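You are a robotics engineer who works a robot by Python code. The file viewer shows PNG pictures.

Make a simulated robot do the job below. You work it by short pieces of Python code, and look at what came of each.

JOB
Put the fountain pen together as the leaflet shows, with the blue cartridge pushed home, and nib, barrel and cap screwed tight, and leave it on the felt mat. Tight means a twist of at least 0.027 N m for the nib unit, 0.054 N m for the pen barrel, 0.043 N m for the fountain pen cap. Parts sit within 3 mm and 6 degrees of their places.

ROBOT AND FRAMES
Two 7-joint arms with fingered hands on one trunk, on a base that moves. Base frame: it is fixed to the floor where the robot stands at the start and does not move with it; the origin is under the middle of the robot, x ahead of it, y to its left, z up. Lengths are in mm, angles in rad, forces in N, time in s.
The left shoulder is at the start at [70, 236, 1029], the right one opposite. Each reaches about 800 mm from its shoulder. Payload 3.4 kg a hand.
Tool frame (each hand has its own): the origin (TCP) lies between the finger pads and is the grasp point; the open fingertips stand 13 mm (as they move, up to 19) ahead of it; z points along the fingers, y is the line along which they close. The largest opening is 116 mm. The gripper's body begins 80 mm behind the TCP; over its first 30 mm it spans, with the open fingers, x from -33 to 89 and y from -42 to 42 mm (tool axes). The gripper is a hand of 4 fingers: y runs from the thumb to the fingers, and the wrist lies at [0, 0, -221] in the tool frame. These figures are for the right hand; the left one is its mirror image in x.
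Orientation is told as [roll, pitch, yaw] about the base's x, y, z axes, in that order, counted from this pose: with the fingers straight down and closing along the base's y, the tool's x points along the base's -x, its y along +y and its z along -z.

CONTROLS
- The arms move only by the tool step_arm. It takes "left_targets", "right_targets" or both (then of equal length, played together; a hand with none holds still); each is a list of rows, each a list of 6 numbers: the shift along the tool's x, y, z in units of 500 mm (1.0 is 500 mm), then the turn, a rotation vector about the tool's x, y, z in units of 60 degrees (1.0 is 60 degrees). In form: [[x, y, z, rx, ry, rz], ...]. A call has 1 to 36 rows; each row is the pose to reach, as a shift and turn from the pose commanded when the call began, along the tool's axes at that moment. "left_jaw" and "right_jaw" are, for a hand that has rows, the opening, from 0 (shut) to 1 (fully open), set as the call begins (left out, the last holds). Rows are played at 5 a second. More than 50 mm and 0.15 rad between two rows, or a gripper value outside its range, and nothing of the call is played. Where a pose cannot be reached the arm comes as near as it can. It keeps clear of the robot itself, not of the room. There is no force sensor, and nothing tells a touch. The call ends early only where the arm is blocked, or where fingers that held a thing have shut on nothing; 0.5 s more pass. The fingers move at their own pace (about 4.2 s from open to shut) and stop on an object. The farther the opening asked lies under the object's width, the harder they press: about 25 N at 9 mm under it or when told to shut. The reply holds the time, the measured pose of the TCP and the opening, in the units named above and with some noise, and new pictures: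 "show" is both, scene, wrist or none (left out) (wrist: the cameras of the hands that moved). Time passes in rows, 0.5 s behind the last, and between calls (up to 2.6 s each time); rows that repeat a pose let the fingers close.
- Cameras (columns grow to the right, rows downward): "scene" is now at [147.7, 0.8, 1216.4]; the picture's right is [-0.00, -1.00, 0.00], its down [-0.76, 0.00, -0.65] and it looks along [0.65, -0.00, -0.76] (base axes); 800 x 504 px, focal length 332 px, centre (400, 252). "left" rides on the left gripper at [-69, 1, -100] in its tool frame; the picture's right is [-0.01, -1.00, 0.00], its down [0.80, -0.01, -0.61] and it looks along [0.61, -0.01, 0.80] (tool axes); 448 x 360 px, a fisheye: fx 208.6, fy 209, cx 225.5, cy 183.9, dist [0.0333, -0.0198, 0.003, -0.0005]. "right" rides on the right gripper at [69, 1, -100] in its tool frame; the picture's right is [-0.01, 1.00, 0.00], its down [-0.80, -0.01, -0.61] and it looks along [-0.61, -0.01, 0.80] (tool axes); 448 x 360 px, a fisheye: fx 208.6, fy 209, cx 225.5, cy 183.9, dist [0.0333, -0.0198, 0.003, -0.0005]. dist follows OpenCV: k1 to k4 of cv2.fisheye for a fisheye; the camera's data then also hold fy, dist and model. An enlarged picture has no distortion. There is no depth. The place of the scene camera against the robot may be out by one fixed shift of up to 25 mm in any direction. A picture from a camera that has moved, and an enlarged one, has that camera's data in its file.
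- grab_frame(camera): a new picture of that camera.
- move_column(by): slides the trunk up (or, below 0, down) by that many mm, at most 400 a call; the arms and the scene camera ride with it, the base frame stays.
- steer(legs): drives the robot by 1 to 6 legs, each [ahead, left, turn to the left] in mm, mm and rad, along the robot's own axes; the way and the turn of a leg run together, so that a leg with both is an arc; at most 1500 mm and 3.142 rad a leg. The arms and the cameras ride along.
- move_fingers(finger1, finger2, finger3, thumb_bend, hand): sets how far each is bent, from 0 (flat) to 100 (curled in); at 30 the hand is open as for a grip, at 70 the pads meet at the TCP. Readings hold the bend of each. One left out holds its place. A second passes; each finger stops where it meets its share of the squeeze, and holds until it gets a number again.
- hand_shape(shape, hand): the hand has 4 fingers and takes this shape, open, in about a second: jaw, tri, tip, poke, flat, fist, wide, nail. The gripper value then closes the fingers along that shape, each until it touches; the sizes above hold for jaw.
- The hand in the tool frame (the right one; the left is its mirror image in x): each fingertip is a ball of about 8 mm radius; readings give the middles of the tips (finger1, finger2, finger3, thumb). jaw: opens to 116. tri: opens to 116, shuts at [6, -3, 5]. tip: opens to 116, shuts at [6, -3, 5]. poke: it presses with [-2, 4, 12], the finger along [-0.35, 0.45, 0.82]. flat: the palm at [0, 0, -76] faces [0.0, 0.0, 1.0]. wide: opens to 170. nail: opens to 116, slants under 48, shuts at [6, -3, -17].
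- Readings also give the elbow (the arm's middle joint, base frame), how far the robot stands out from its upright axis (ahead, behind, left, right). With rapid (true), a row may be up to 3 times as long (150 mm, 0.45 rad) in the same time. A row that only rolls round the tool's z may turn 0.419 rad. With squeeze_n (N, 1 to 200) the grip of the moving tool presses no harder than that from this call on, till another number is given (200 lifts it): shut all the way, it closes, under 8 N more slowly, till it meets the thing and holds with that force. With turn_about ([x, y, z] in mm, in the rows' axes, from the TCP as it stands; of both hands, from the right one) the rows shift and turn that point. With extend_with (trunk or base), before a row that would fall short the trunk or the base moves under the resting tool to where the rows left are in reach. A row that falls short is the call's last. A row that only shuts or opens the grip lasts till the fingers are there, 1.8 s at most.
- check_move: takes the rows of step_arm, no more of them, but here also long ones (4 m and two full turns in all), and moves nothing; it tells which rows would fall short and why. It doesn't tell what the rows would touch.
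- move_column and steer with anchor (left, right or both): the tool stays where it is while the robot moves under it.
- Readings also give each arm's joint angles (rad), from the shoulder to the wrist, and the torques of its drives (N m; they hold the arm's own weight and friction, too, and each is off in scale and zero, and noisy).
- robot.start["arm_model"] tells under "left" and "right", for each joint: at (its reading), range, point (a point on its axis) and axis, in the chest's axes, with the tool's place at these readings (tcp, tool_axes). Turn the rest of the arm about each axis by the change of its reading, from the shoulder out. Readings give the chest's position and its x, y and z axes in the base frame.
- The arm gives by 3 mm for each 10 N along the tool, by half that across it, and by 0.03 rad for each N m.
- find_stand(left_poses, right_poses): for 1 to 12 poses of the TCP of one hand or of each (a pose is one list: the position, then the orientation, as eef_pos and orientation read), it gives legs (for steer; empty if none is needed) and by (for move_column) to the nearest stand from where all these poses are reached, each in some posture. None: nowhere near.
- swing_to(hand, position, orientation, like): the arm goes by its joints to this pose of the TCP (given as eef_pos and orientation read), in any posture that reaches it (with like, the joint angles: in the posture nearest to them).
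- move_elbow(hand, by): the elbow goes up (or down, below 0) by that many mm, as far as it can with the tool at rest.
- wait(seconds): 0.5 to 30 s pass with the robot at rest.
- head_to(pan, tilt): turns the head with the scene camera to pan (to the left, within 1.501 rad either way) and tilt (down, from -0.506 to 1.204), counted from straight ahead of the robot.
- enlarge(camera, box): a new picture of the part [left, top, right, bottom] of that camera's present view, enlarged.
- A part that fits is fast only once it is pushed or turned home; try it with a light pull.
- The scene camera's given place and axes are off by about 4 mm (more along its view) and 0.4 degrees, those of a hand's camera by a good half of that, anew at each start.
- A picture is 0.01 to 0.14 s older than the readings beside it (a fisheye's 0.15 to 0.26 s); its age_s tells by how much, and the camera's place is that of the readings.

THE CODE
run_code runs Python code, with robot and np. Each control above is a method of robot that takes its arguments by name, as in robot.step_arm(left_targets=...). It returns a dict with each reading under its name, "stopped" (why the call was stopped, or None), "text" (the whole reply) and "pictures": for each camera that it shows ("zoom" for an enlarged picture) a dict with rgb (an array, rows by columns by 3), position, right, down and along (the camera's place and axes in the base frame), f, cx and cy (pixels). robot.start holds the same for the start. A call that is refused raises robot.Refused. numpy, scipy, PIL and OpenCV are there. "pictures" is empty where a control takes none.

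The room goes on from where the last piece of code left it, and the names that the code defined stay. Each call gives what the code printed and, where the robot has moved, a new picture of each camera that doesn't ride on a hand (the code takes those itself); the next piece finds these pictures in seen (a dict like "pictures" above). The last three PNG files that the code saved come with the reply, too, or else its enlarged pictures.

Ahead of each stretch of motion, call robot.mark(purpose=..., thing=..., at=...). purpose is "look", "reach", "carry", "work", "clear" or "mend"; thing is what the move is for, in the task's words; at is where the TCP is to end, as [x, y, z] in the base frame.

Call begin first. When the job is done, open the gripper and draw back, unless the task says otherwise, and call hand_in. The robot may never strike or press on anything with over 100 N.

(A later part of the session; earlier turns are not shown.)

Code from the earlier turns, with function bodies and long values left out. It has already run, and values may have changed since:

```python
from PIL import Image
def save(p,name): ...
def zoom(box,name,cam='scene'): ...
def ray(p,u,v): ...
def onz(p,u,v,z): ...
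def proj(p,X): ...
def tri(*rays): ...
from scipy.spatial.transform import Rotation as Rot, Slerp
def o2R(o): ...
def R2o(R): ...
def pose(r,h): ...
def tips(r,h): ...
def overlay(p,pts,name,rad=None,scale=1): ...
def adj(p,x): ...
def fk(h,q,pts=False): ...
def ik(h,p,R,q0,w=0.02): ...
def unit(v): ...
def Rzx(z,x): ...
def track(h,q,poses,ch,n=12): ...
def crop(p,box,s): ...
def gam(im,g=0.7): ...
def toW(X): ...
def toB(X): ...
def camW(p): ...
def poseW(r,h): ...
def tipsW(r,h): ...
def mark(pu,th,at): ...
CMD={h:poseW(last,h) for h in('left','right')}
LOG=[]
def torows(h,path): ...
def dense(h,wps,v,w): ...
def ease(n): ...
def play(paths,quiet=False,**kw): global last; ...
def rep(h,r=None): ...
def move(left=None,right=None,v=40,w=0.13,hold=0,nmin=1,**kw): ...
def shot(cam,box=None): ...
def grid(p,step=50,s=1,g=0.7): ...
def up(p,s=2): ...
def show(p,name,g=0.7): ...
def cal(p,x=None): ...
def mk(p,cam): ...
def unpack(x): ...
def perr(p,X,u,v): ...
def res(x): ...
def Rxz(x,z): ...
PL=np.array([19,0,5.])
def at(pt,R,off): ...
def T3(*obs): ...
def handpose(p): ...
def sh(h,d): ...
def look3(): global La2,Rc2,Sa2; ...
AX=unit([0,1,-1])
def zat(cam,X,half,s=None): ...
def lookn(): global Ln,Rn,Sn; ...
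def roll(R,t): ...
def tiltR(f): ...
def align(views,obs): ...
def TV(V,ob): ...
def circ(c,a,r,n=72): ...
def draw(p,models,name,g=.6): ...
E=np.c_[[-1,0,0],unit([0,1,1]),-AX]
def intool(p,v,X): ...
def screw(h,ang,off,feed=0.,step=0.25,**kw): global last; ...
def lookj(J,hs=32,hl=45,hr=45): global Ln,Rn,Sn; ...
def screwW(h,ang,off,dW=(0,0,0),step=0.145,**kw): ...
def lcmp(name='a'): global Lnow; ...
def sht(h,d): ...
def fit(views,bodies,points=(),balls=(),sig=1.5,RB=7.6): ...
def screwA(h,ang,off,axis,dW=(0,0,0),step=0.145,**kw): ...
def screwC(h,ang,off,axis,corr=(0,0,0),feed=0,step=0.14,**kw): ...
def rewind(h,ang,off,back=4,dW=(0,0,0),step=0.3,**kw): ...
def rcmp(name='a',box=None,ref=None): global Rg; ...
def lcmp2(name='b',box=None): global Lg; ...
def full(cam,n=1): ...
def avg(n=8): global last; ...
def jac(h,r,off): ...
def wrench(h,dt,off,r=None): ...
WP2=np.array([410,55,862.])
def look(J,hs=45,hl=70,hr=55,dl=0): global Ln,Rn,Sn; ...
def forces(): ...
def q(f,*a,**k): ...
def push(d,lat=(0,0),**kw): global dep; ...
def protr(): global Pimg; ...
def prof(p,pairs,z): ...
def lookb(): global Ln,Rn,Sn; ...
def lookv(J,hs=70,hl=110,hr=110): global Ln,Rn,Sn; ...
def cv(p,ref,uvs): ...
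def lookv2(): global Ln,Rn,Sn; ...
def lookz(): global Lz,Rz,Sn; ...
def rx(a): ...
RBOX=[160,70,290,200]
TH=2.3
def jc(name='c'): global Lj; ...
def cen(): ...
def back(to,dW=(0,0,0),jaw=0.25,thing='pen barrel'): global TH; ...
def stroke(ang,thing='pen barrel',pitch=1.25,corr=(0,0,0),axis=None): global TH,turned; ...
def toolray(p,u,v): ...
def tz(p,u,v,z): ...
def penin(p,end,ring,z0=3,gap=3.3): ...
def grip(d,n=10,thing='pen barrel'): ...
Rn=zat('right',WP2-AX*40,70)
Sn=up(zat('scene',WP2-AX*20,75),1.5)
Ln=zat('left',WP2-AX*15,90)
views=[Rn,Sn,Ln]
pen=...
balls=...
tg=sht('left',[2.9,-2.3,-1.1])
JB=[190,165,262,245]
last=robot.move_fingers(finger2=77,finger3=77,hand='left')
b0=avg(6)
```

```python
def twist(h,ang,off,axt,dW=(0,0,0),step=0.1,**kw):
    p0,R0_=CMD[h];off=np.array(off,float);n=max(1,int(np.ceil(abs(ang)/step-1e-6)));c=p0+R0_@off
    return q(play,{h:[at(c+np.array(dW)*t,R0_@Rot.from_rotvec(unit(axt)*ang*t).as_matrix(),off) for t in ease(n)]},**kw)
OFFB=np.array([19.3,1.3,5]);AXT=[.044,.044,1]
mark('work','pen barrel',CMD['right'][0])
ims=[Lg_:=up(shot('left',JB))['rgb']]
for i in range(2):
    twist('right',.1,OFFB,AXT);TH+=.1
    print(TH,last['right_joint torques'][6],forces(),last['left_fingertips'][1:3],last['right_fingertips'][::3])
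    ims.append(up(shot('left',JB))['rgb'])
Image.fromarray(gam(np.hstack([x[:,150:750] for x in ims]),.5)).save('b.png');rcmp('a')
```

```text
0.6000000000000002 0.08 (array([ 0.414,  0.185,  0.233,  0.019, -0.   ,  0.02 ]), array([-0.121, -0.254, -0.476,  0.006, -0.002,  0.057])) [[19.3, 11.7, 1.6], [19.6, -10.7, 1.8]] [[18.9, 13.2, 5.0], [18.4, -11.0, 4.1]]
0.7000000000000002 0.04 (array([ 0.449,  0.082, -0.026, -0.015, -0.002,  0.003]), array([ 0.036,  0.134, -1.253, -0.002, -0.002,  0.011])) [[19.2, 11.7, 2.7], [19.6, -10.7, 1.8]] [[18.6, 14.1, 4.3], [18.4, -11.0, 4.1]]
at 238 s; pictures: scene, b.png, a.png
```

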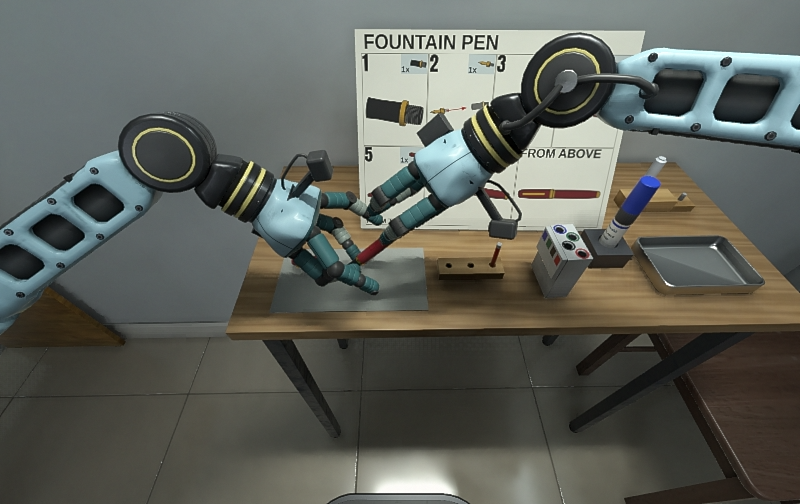

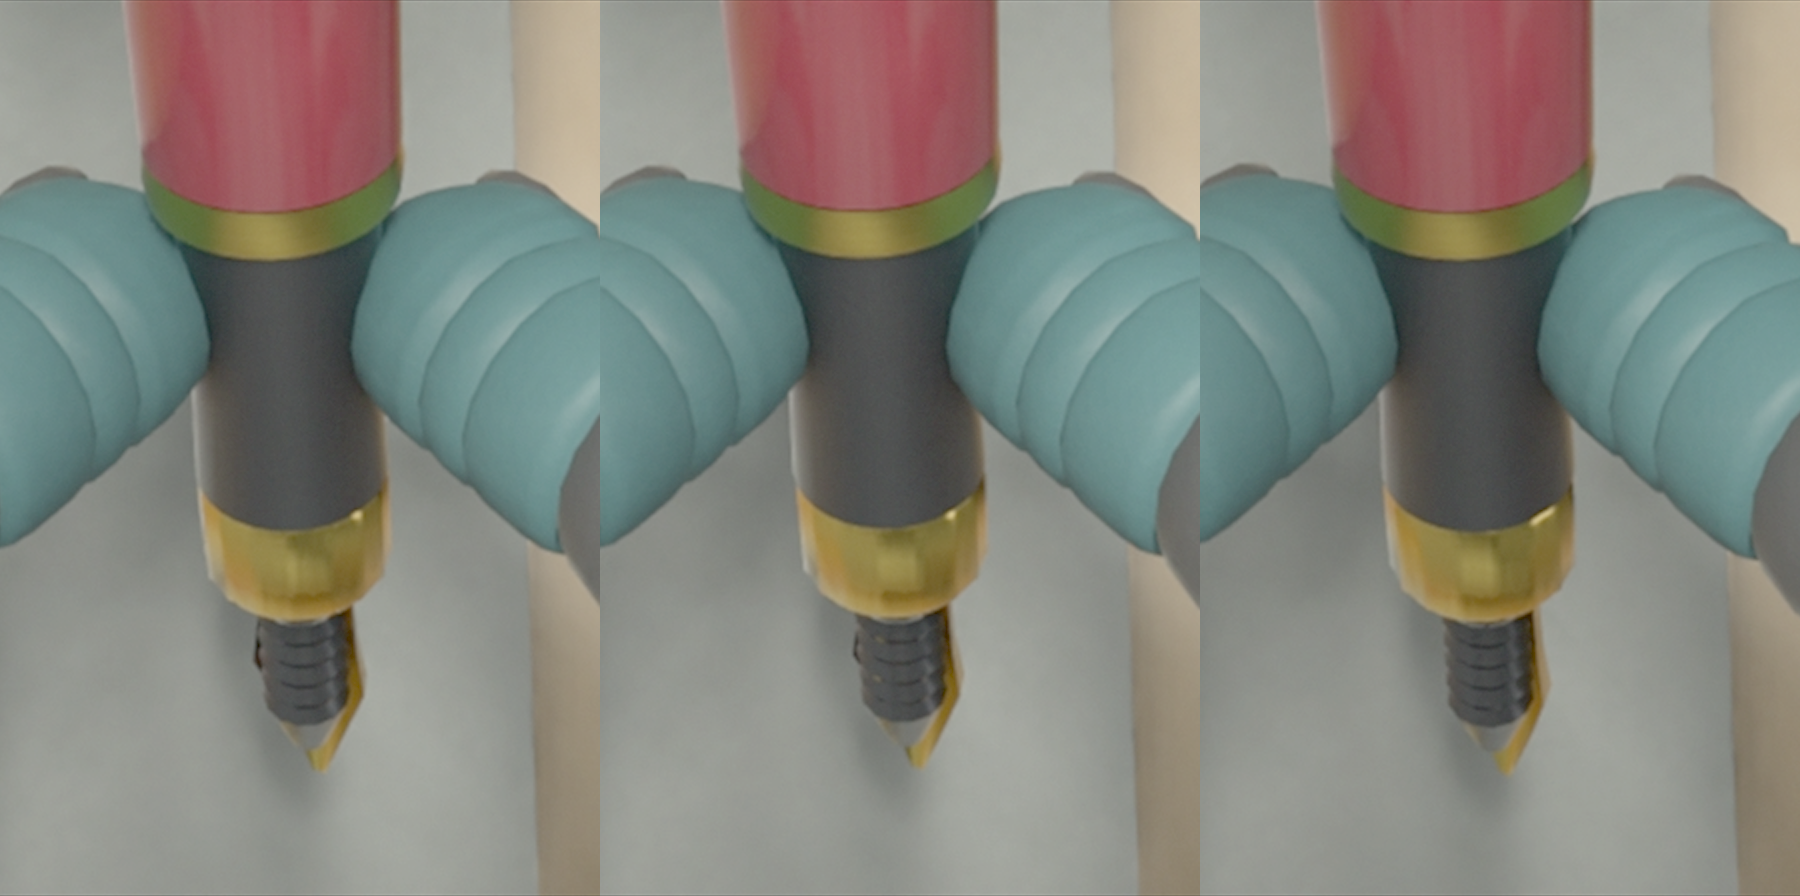

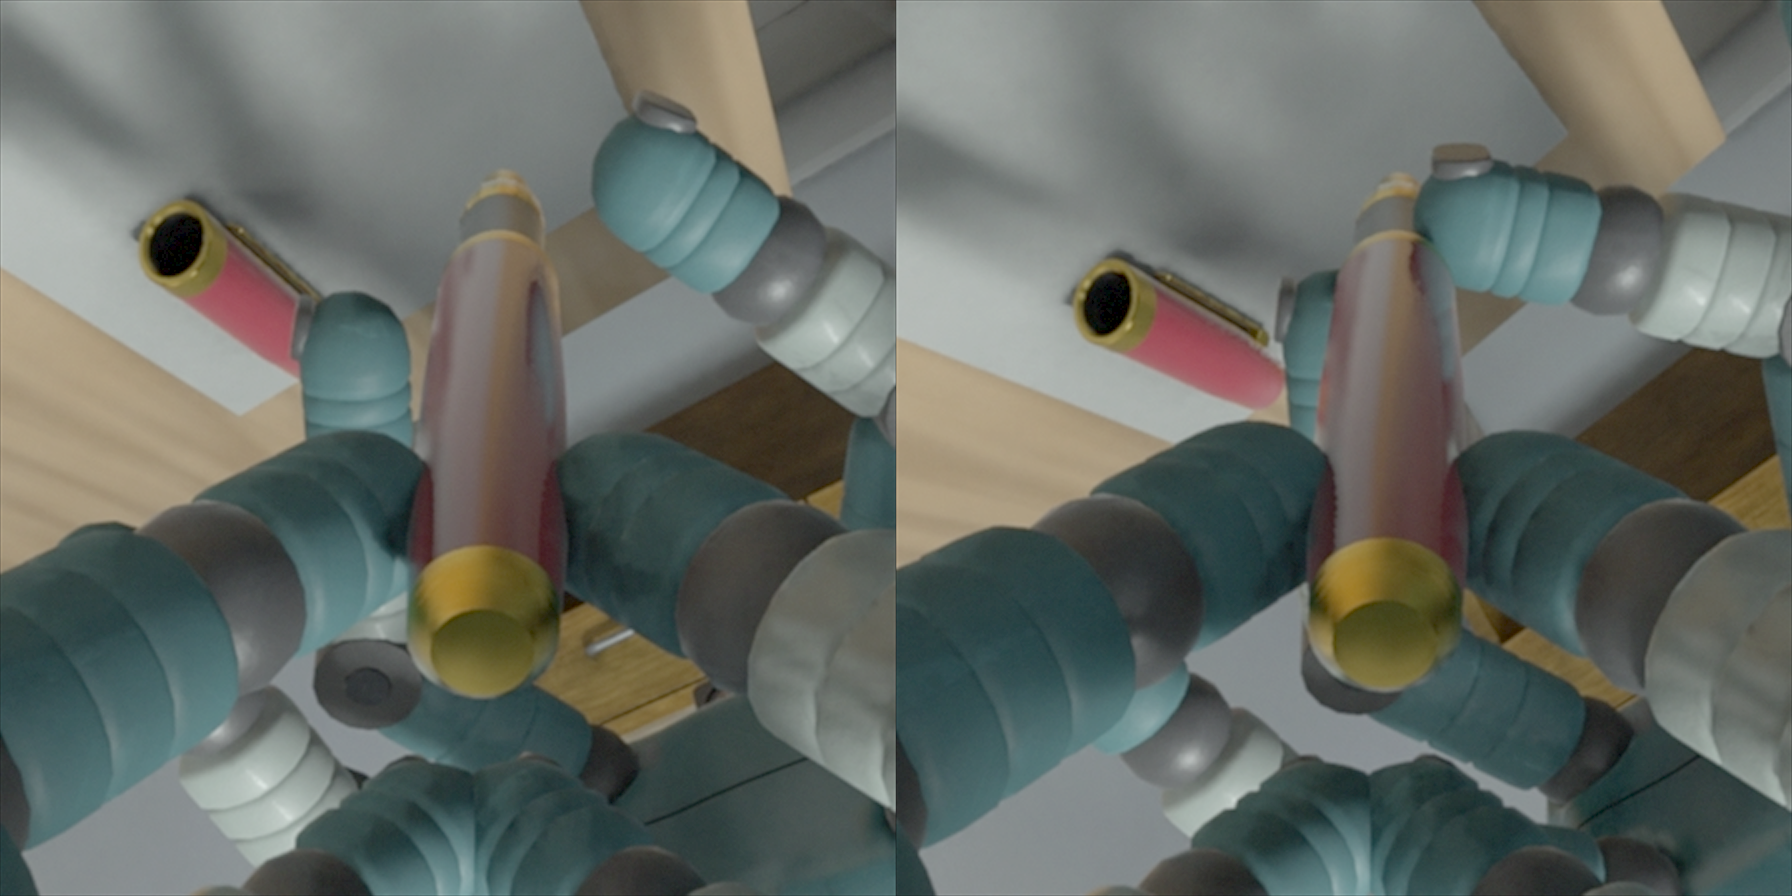

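```python
ims=ims[:1]
for i in range(2):
    twist('right',.1,OFFB,AXT);TH+=.1
    print(TH,last['right_joint torques'][6],forces(),last['left_fingertips'][1:3],last['right_fingertips'][::3])
    ims.append(up(shot('left',JB))['rgb'])
b1=avg(5)
print(wrench('right',b1['right']-b0['right'],OFFB),wrench('left',b1['left']-b0['left'],PL))
Image.fromarray(gam(np.hstack([x[:,150:750] for x in ims]),.5)).save('b.png');rcmp('a')
```

```text
0.8000000000000002 0.07 (array([ 0.535,  0.314,  0.162, -0.03 ,  0.001, -0.019]), array([-0.059, -0.223, -0.683,  0.002, -0.002,  0.047])) [[18.7, 13.0, 3.0], [18.9, -9.9, 2.0]] [[18.6, 14.1, 4.3], [19.4, -9.8, 4.0]]
0.9000000000000001 0.07 (array([ 0.621, -0.01 , -0.343, -0.014,  0.   , -0.004]), array([ 0.14 , -0.18 , -1.152,  0.002,  0.002,  0.047])) [[18.7, 13.0, 3.0], [19.2, -9.7, 1.4]] [[18.6, 14.1, 4.3], [19.3, -11.1, 4.2]]
right [10.304 -0.076  6.612 -1.006  0.188 -0.37   0.062] sd [0.22  0.109 0.054 0.045 0.004 0.011 0.012] [0.07 0.06 0.05 0.08 0.05]
left [9.518 2.34  5.422 1.16  0.248 0.468 0.018] sd [0.041 0.121 0.093 0.083 0.015 0.012 0.01 ] [0.03 0.02 0.02 0.   0.02]
(array([ 0.179, -0.222, -1.157, -0.001,  0.001,  0.04 ]), array([0.244, 0.284, 0.766, 0.03 , 0.03 , 0.01 ])) (array([ 0.721,  0.114, -0.233, -0.   ,  0.   ,  0.005]), array([0.246, 0.429, 0.736, 0.09 , 0.03 , 0.011]))
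at 242 s; pictures: scene, b.png, a.png
```

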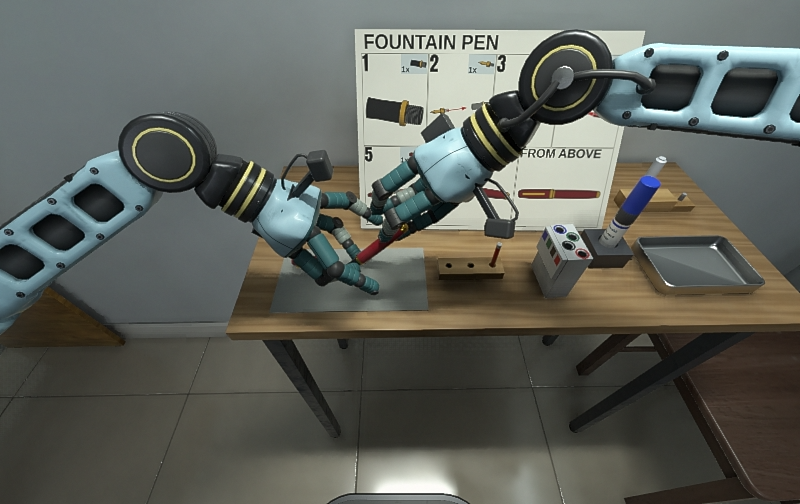

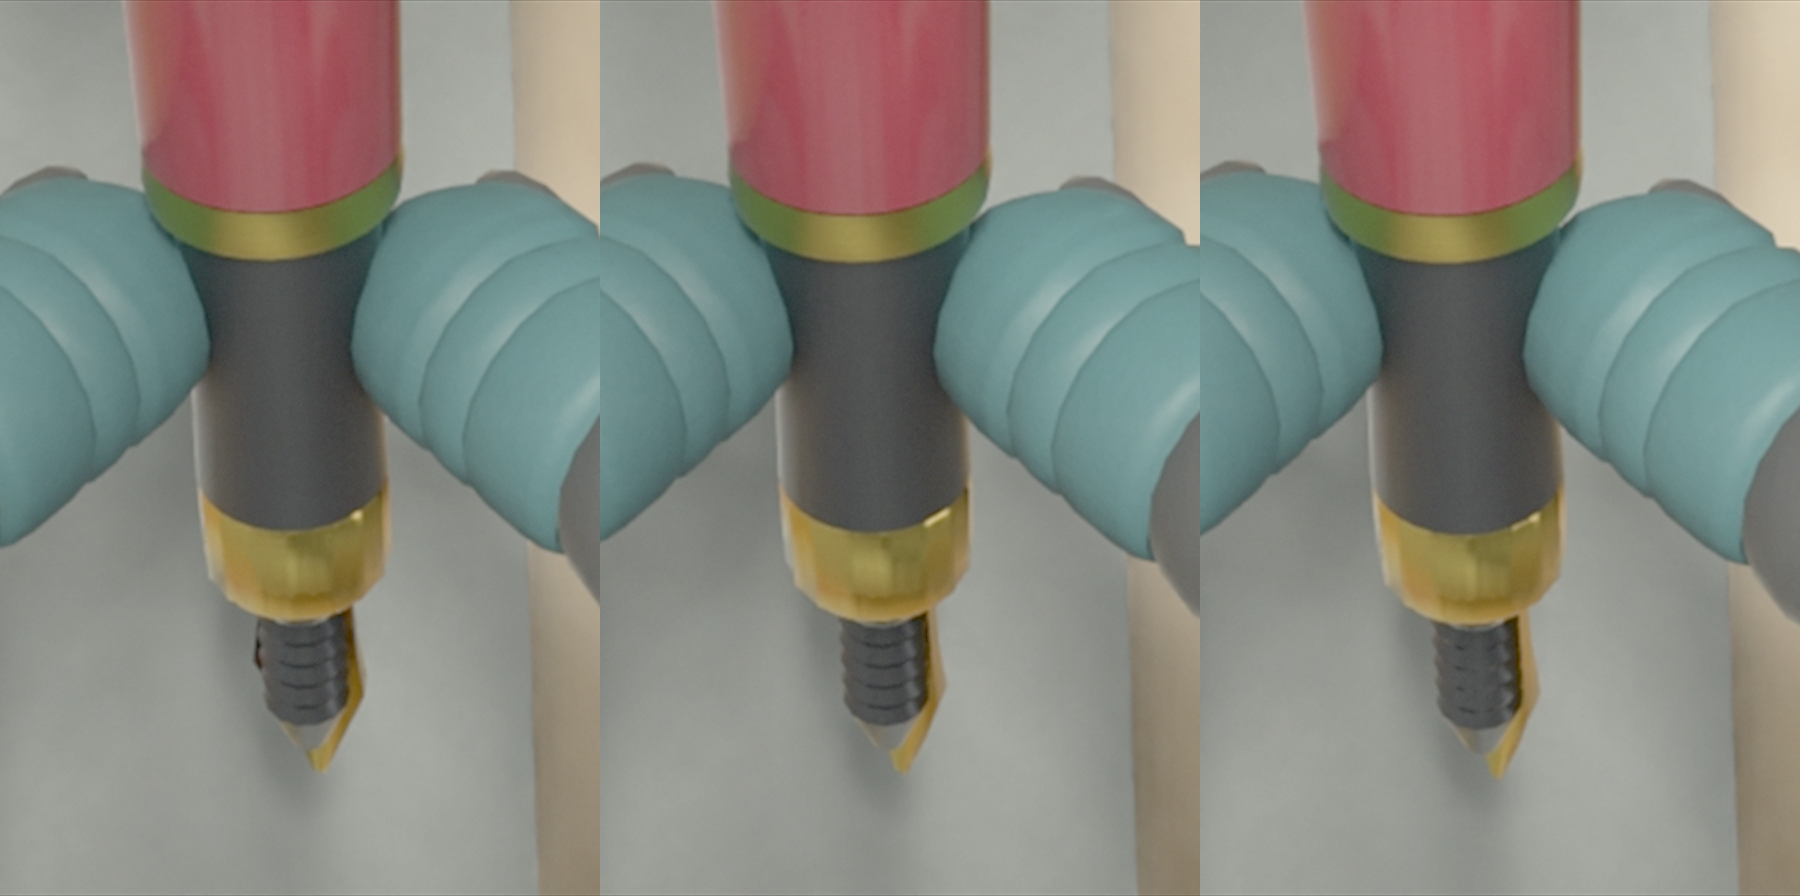

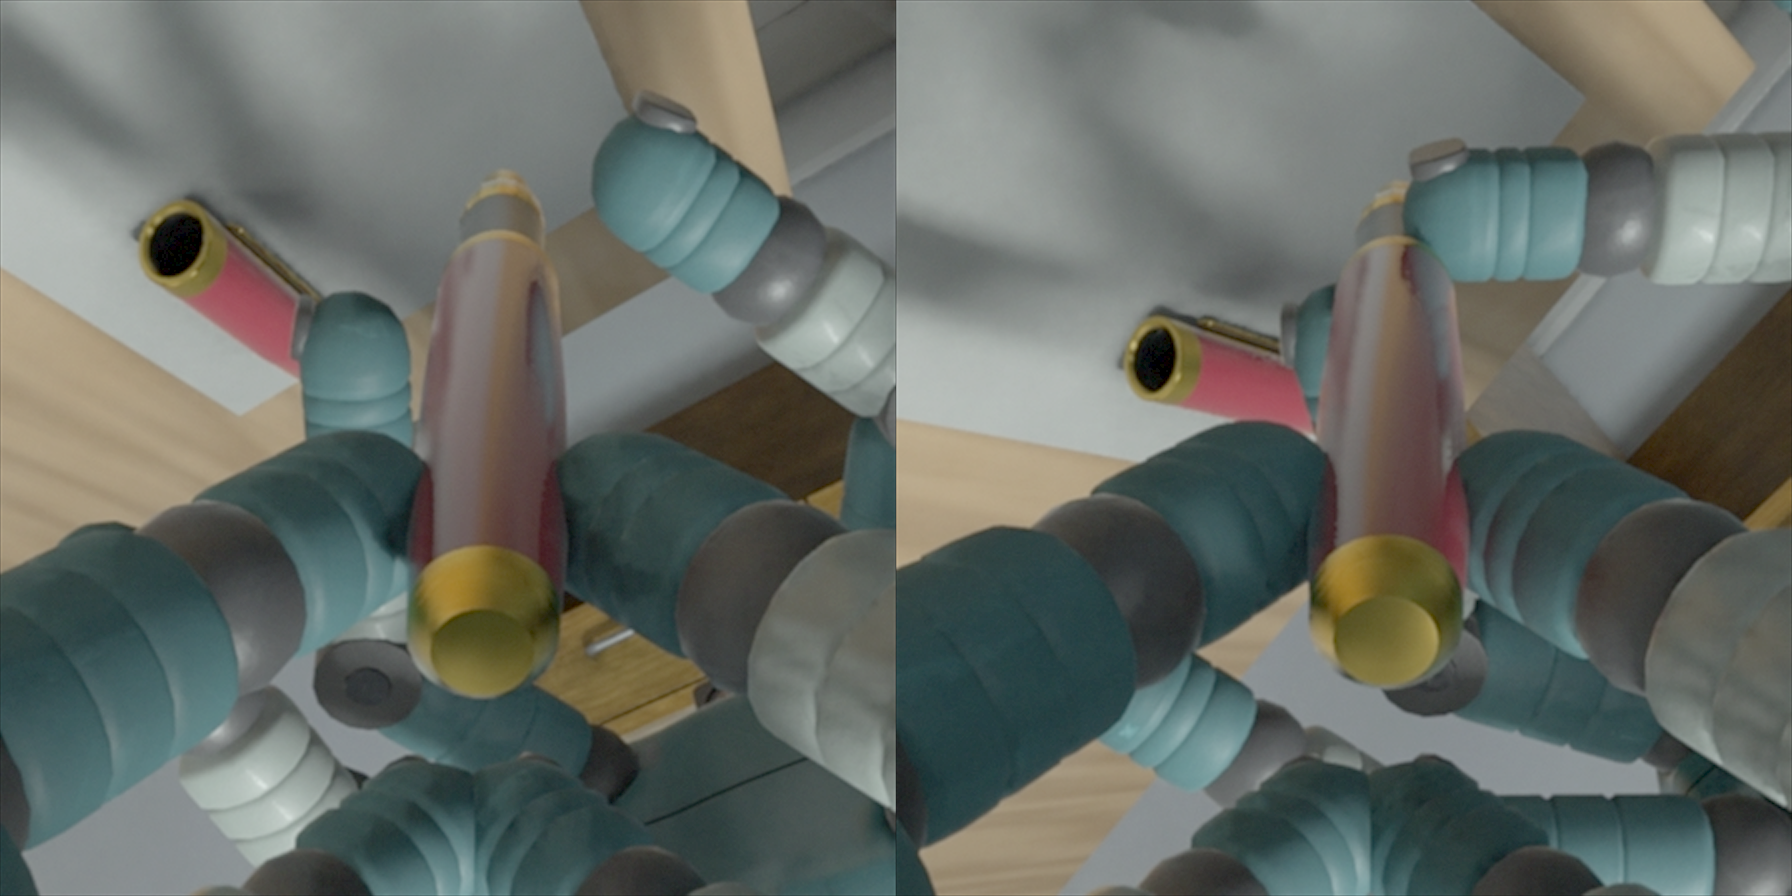

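```python
ims=ims[:1]
for i in range(2):
    twist('right',.1,OFFB,AXT);TH+=.1
    print(TH,last['right_joint torques'][6],forces(),last['left_fingertips'][1:3],last['right_fingertips'][::3])
    ims.append(up(shot('left',JB))['rgb'])
b1=avg(5)
print(wrench('right',b1['right']-b0['right'],OFFB),wrench('left',b1['left']-b0['left'],PL))
Image.fromarray(gam(np.hstack([x[:,150:750] for x in ims]),.5)).save('b.png');rcmp('a')
```

```text
1.0000000000000002 0.09 (array([ 1.045,  0.051, -0.239, -0.025,  0.002, -0.015]), array([ 0.096, -0.834, -1.306,  0.001,  0.002,  0.079])) [[18.7, 14.1, 2.6], [19.5, -9.3, 0.5]] [[18.6, 14.1, 4.3], [19.3, -10.3, 4.1]]
1.1000000000000003 0.08 (array([ 0.589,  0.178, -0.967,  0.012,  0.003,  0.002]), array([ 0.298, -0.832, -1.554,  0.001,  0.005,  0.069])) [[18.7, 14.1, 2.6], [19.5, -9.3, 0.5]] [[18.6, 14.1, 4.3], [18.9, -9.9, 3.5]]
right [10.046 -0.2    6.29  -1.248  0.14  -0.284  0.066] sd [0.23  0.133 0.053 0.053 0.006 0.014 0.01 ] [0.08 0.07 0.06 0.05 0.07]
left [9.69  2.402 5.486 1.086 0.24  0.494 0.036] sd [0.184 0.191 0.134 0.042 0.006 0.022 0.014] [0.02 0.04 0.03 0.03 0.06]
(array([ 0.275, -0.821, -1.043, -0.003,  0.004,  0.056]), array([0.251, 0.282, 0.775, 0.03 , 0.03 , 0.01 ])) (array([ 0.644,  0.169, -0.489, -0.011,  0.   , -0.013]), array([0.246, 0.429, 0.737, 0.09 , 0.03 , 0.011]))
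at 246 s; pictures: scene, b.png, a.png
```

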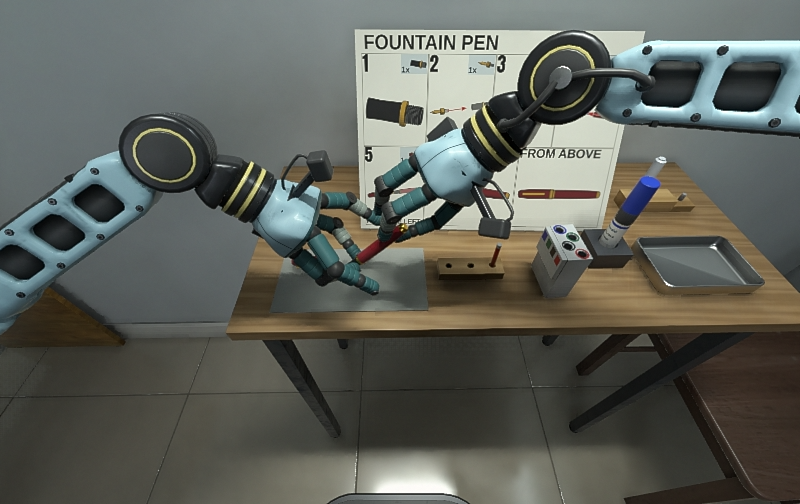

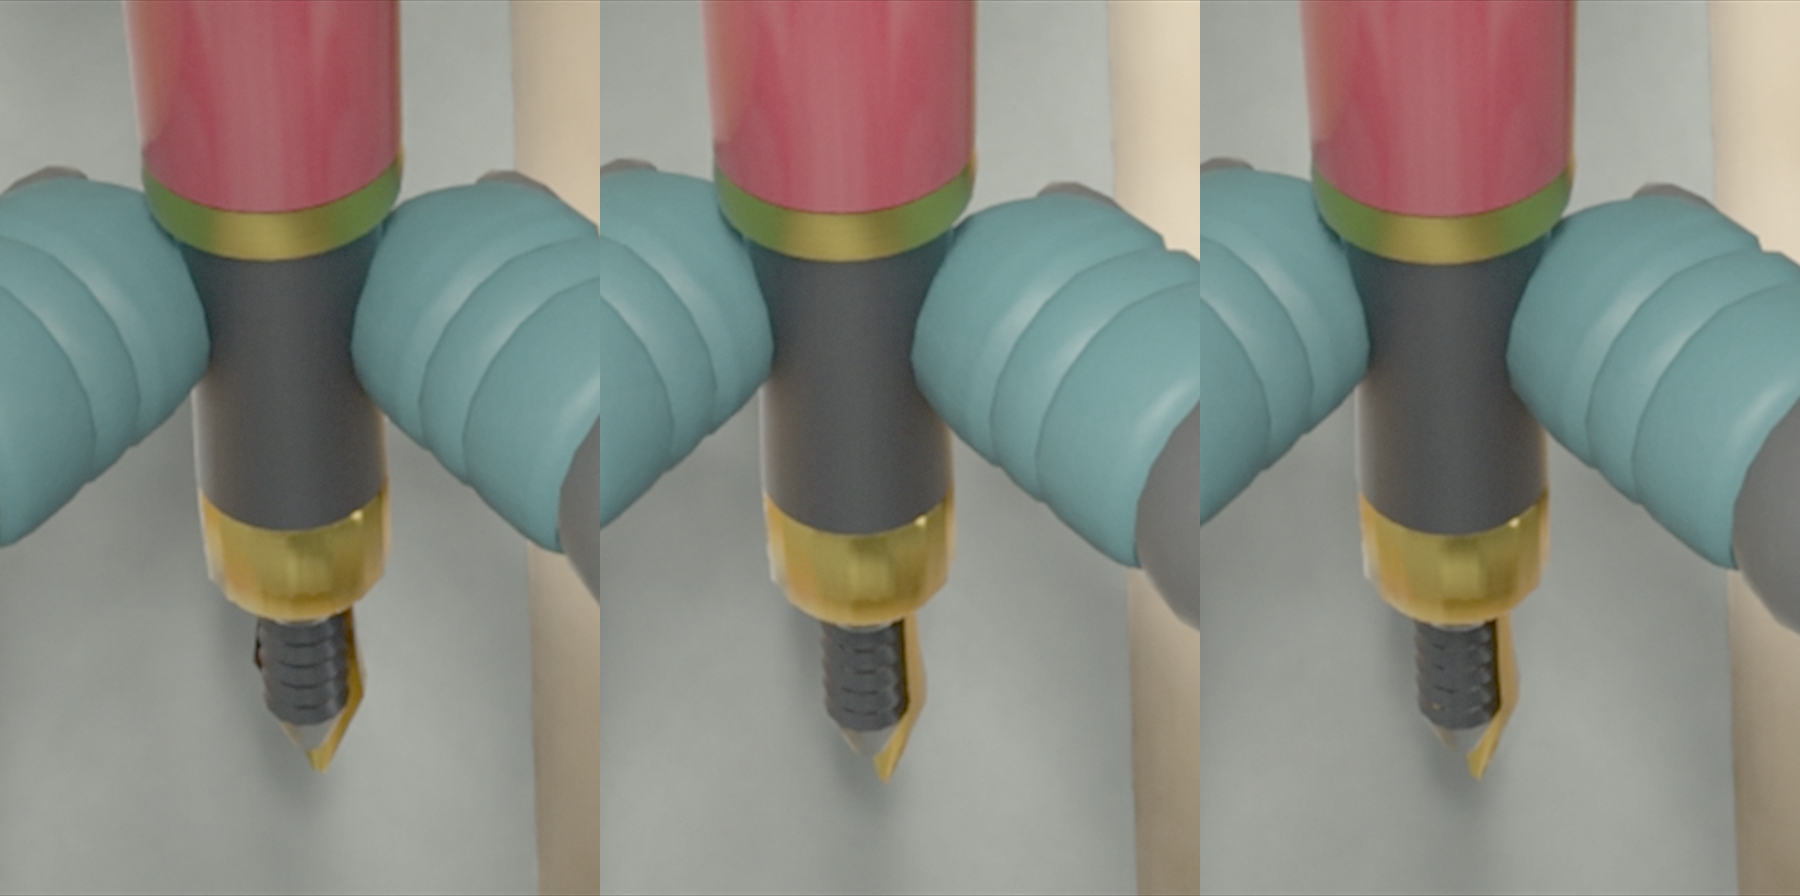

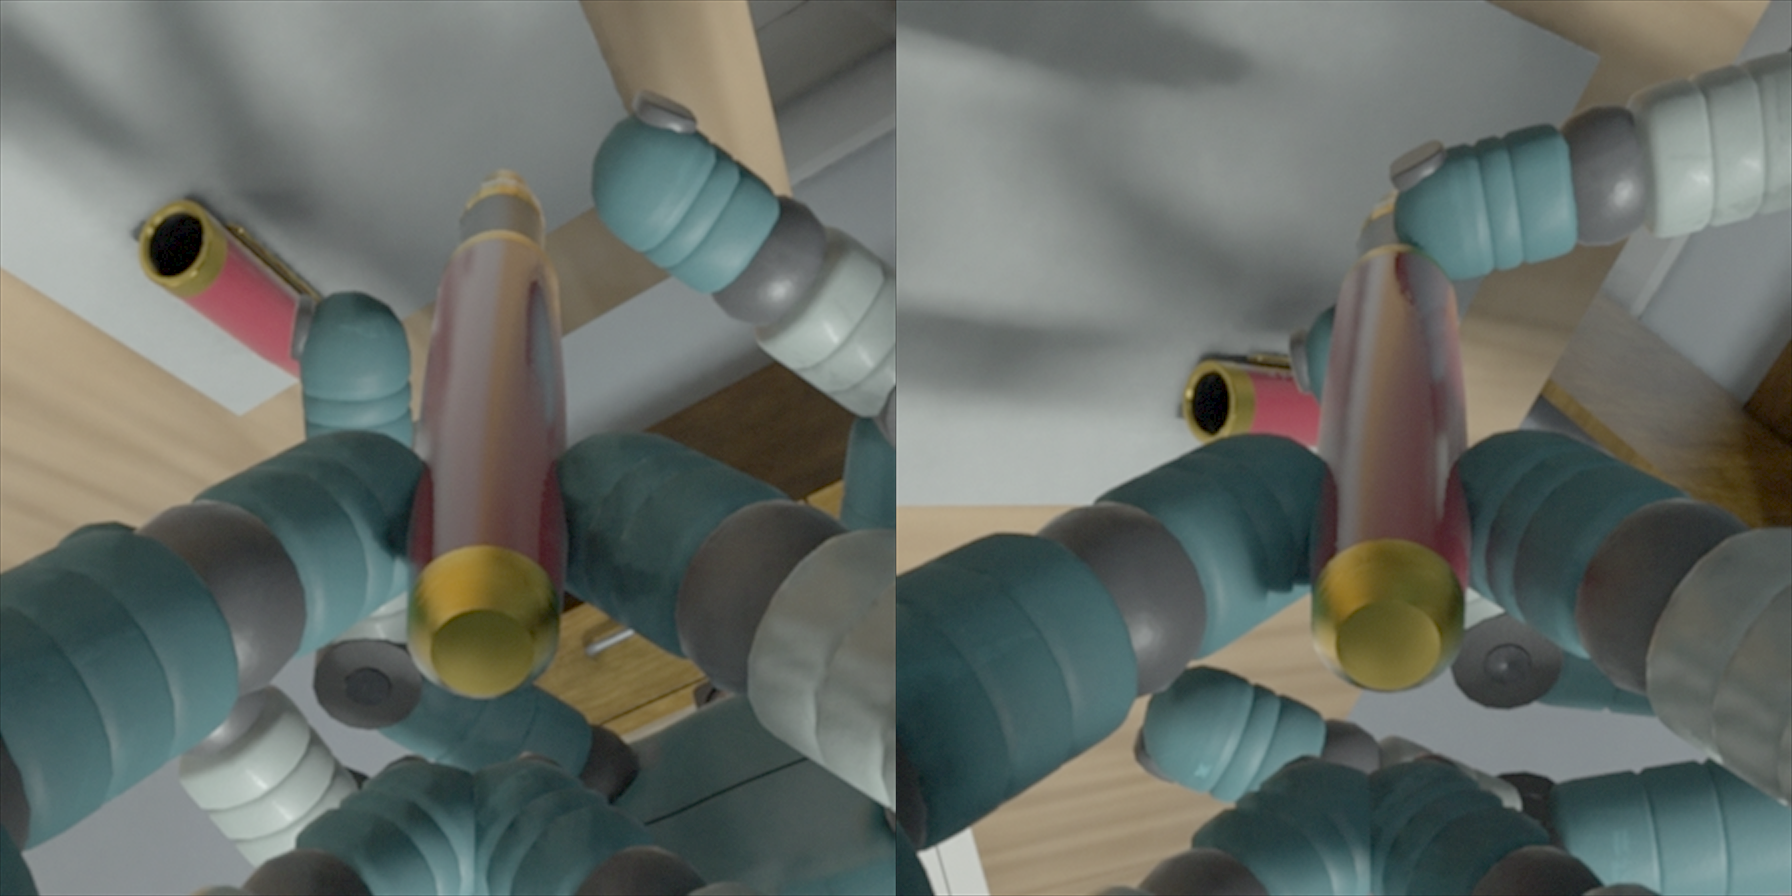

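```python
ims=ims[:1]
for i in range(2):
    twist('right',.1,OFFB,AXT);TH+=.1
    print(TH,last['right_joint torques'][6],forces(),last['left_fingertips'][1:3],last['right_fingertips'][::3])
    ims.append(up(shot('left',JB))['rgb'])
b1=avg(5)
print(wrench('right',b1['right']-b0['right'],OFFB),wrench('left',b1['left']-b0['left'],PL))
Image.fromarray(gam(np.hstack([x[:,150:750] for x in ims]),.5)).save('b.png');rcmp('a')
```

```text
1.2000000000000004 0.13 (array([ 0.627,  0.293, -0.654,  0.022, -0.003, -0.01 ]), array([ 0.423, -0.442, -1.031,  0.004,  0.003,  0.112])) [[18.7, 14.1, 2.6], [19.5, -9.3, 0.5]] [[18.6, 14.1, 4.3], [18.9, -9.9, 3.5]]
1.3000000000000005 0.08 (array([ 0.496,  0.089, -0.052, -0.007, -0.001, -0.006]), array([ 0.062, -0.636, -1.198,  0.001,  0.004,  0.066])) [[19.5, 12.6, 2.9], [19.5, -9.3, 0.5]] [[18.6, 14.1, 4.3], [18.9, -9.9, 3.5]]
right [10.146 -0.286  6.372 -1.186  0.216 -0.332  0.07 ] sd [0.259 0.187 0.073 0.088 0.026 0.017 0.017] [0.08 0.05 0.08 0.09 0.05]
left [9.546 2.292 5.536 1.174 0.282 0.556 0.038] sd [0.06  0.077 0.102 0.078 0.017 0.021 0.012] [0.03 0.03 0.04 0.06 0.03]
(array([ 0.198, -0.426, -1.03 , -0.003,  0.005,  0.053]), array([0.259, 0.276, 0.777, 0.03 , 0.03 , 0.01 ])) (array([ 0.337,  0.137, -0.26 , -0.014, -0.   , -0.015]), array([0.246, 0.429, 0.736, 0.09 , 0.03 , 0.011]))
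at 250 s; pictures: scene, b.png, a.png
```

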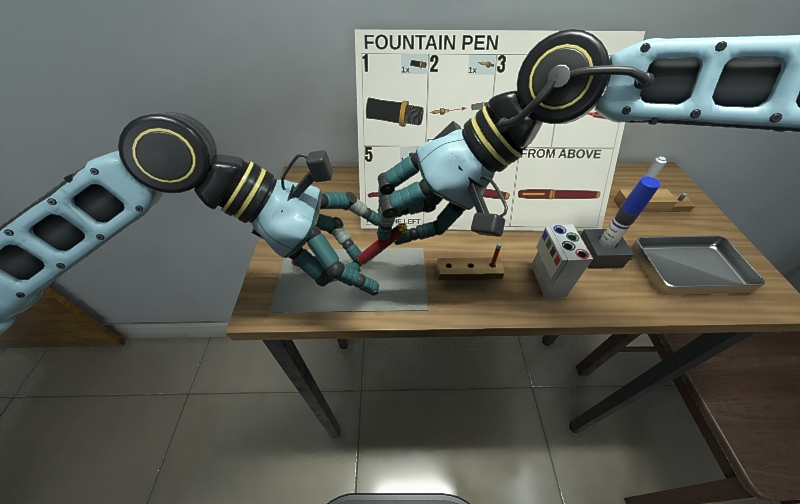

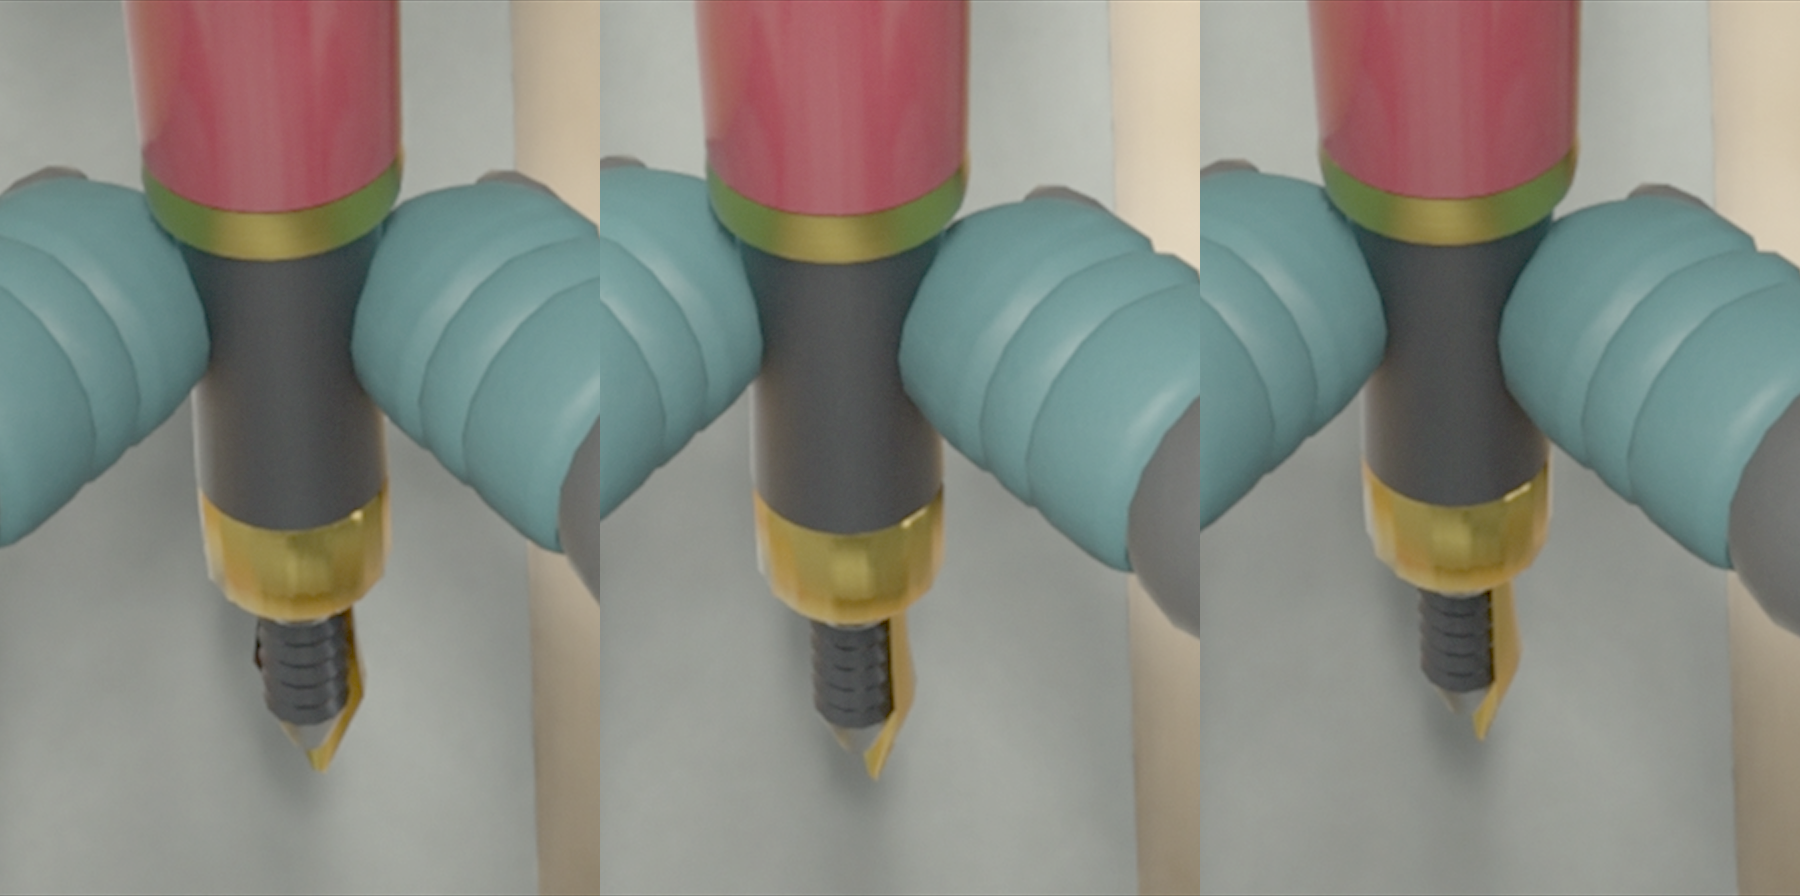

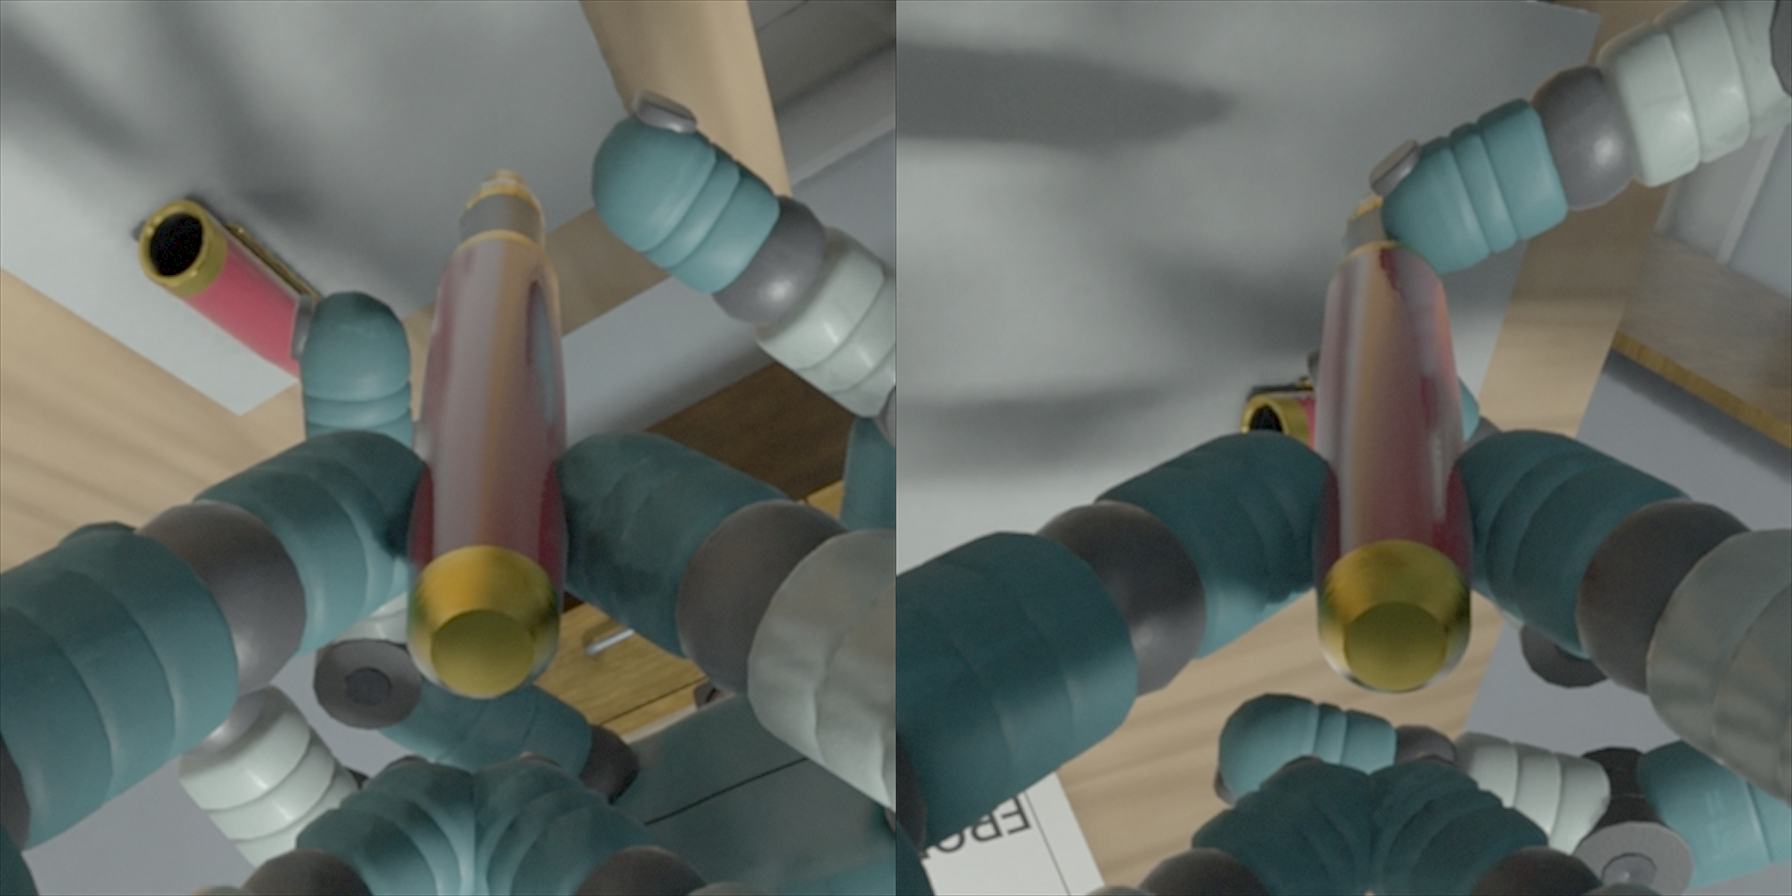

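```python
g_=robot.grab_frame(camera='left');print(g_.keys());print(g_['text'][:600])
g_=robot.check_move(right_targets=[[0,0,0,0,0,0]]);print(g_.keys());print(g_['text'][:600])
print(last['text'])
```

```text
dict_keys(['stopped', 'text', 'taken', 'pictures'])
taken
dict_keys(['stopped', 'text', 'every row is in reach', 'right fingertips at the last pose, as now bent (base frame)', 'pictures'])
every row is in reach
right fingertips at the last pose, as now bent (base frame): [[664.0, 130.0, 920.0], [702.0, 139.0, 920.0], [706.0, 132.0, 915.0], [674.0, 114.0, 905.0]]
clock: 249.5
left_eef_pos: [657.0, 158.0, 879.2]
left_orientation: [-0.003, -0.822, -1.364]
left_finger_gap: 94.0
left_shape: fingers
left_bend: [38.0, 67.0, 71.0, 38.0]
left_fingertips: [[-17.9, 55.5, 5.2], [19.5, 12.6, 2.9], [19.5, -9.3, 0.5], [-18.9, -54.4, 5.4]]
left_joint angles: [0.922, 0.881, -0.829, 2.084, 1.742, -1.232, 1.007]
left_joint torques: [9.62, 2.25, 5.57, 1.04, 0.26, 0.58, 0.03]
left_elbow: [399.8, 501.6, 928.9]
right_eef_pos: [687.1, 125.8, 917.4]
right_orientation: [0.714, -0.179, 0.415]
right_finger_gap: 7.2
right_shape: tri
right_bend: [66.0, 72.0, 72.0, 67.0]
right_fingertips: [[18.6, 14.1, 4.3], [-18.7, 5.6, 4.0], [-20.0, -4.1, 2.8], [18.9, -9.9, 3.5]]
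right_joint angles: [2.056, 0.723, -1.953, 1.922, -0.806, 0.782, 2.185]
right_joint torques: [9.96, -0.37, 6.35, -1.21, 0.21, -0.34, 0.05]
right_elbow: [610.6, -302.8, 1123.9]
trunk travel left (down, up): [-535.0, 405.0]
robot x, y, heading: [269.4, 26.8, 0.207]
stands out: [488.0, 263.0, 509.0, 467.0]
chest position: [266.0, 28.7, 1028.4]
chest axes: [[0.9783, 0.2072, -0.0027], [-0.2072, 0.9783, -0.0002], [0.0026, 0.0008, 1.0]]
head pan, tilt: [-0.003, 0.867]
at 250 s; pictures: scene
```

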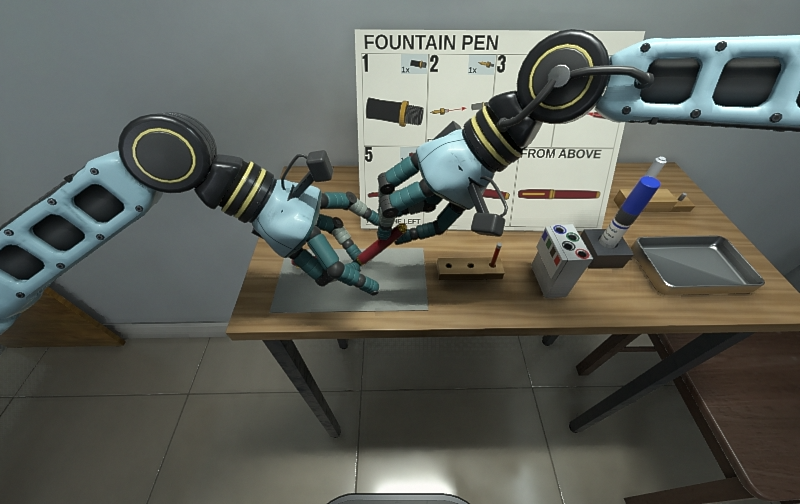

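```python
mark('work','pen barrel',CMD['right'][0])
b2=avg(9);ims=[ims[2],up(shot('left',JB))['rgb']]
bl={h:(b1[h]*5+b2[h]*8)/13 for h in b1}
mark('clear','pen barrel',CMD['left'][0])
last=robot.move_fingers(finger2=61,finger3=61,hand='left')
last=robot.wait(seconds=0.5)
bu=avg(12);ims.append(up(shot('left',JB))['rgb'])
print(bl['right']-bu['right'],bl['left']-bu['left'])
print(wrench('right',bl['right']-bu['right'],OFFB),wrench('left',bl['left']-bu['left'],PL))
Image.fromarray(gam(np.hstack([x[:,150:750] for x in ims]),.5)).save('b.png');rcmp('a')
```

```text
right [10.071 -0.322  6.461 -1.133  0.214 -0.346  0.051] sd [0.072 0.134 0.091 0.086 0.014 0.019 0.012] [0.05 0.06 0.06 0.04 0.04 0.03 0.06 0.05 0.07]
left [9.561 2.208 5.482 1.191 0.29  0.572 0.019] sd [0.072 0.084 0.065 0.083 0.017 0.019 0.017] [0.03 0.04 0.   0.01 0.   0.   0.02 0.02 0.05]
right [10.108 -0.357  6.515 -1.057  0.273 -0.38   0.043] sd [0.096 0.115 0.055 0.11  0.015 0.011 0.012] [0.07 0.04 0.05 0.05 0.04 0.03 0.05 0.04 0.04 0.04 0.02 0.05]
left [9.598 2.107 5.442 1.142 0.298 0.623 0.024] sd [0.115 0.103 0.054 0.101 0.01  0.017 0.017] [0.02 0.01 0.06 0.02 0.01 0.05 0.02 0.03 0.03 0.01 0.   0.03]
[-0.008  0.048 -0.088 -0.097 -0.057  0.04   0.015] [-0.042  0.134  0.061  0.043 -0.011 -0.057  0.002]
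(array([-0.096, -0.398, -0.14 ,  0.002, -0.   ,  0.022]), array([0.259, 0.276, 0.776, 0.03 , 0.03 , 0.01 ])) (array([ 0.201, -0.141, -0.364, -0.009,  0.   ,  0.001]), array([0.246, 0.429, 0.737, 0.09 , 0.03 , 0.011]))
at 261 s; pictures: scene, b.png, a.png
```

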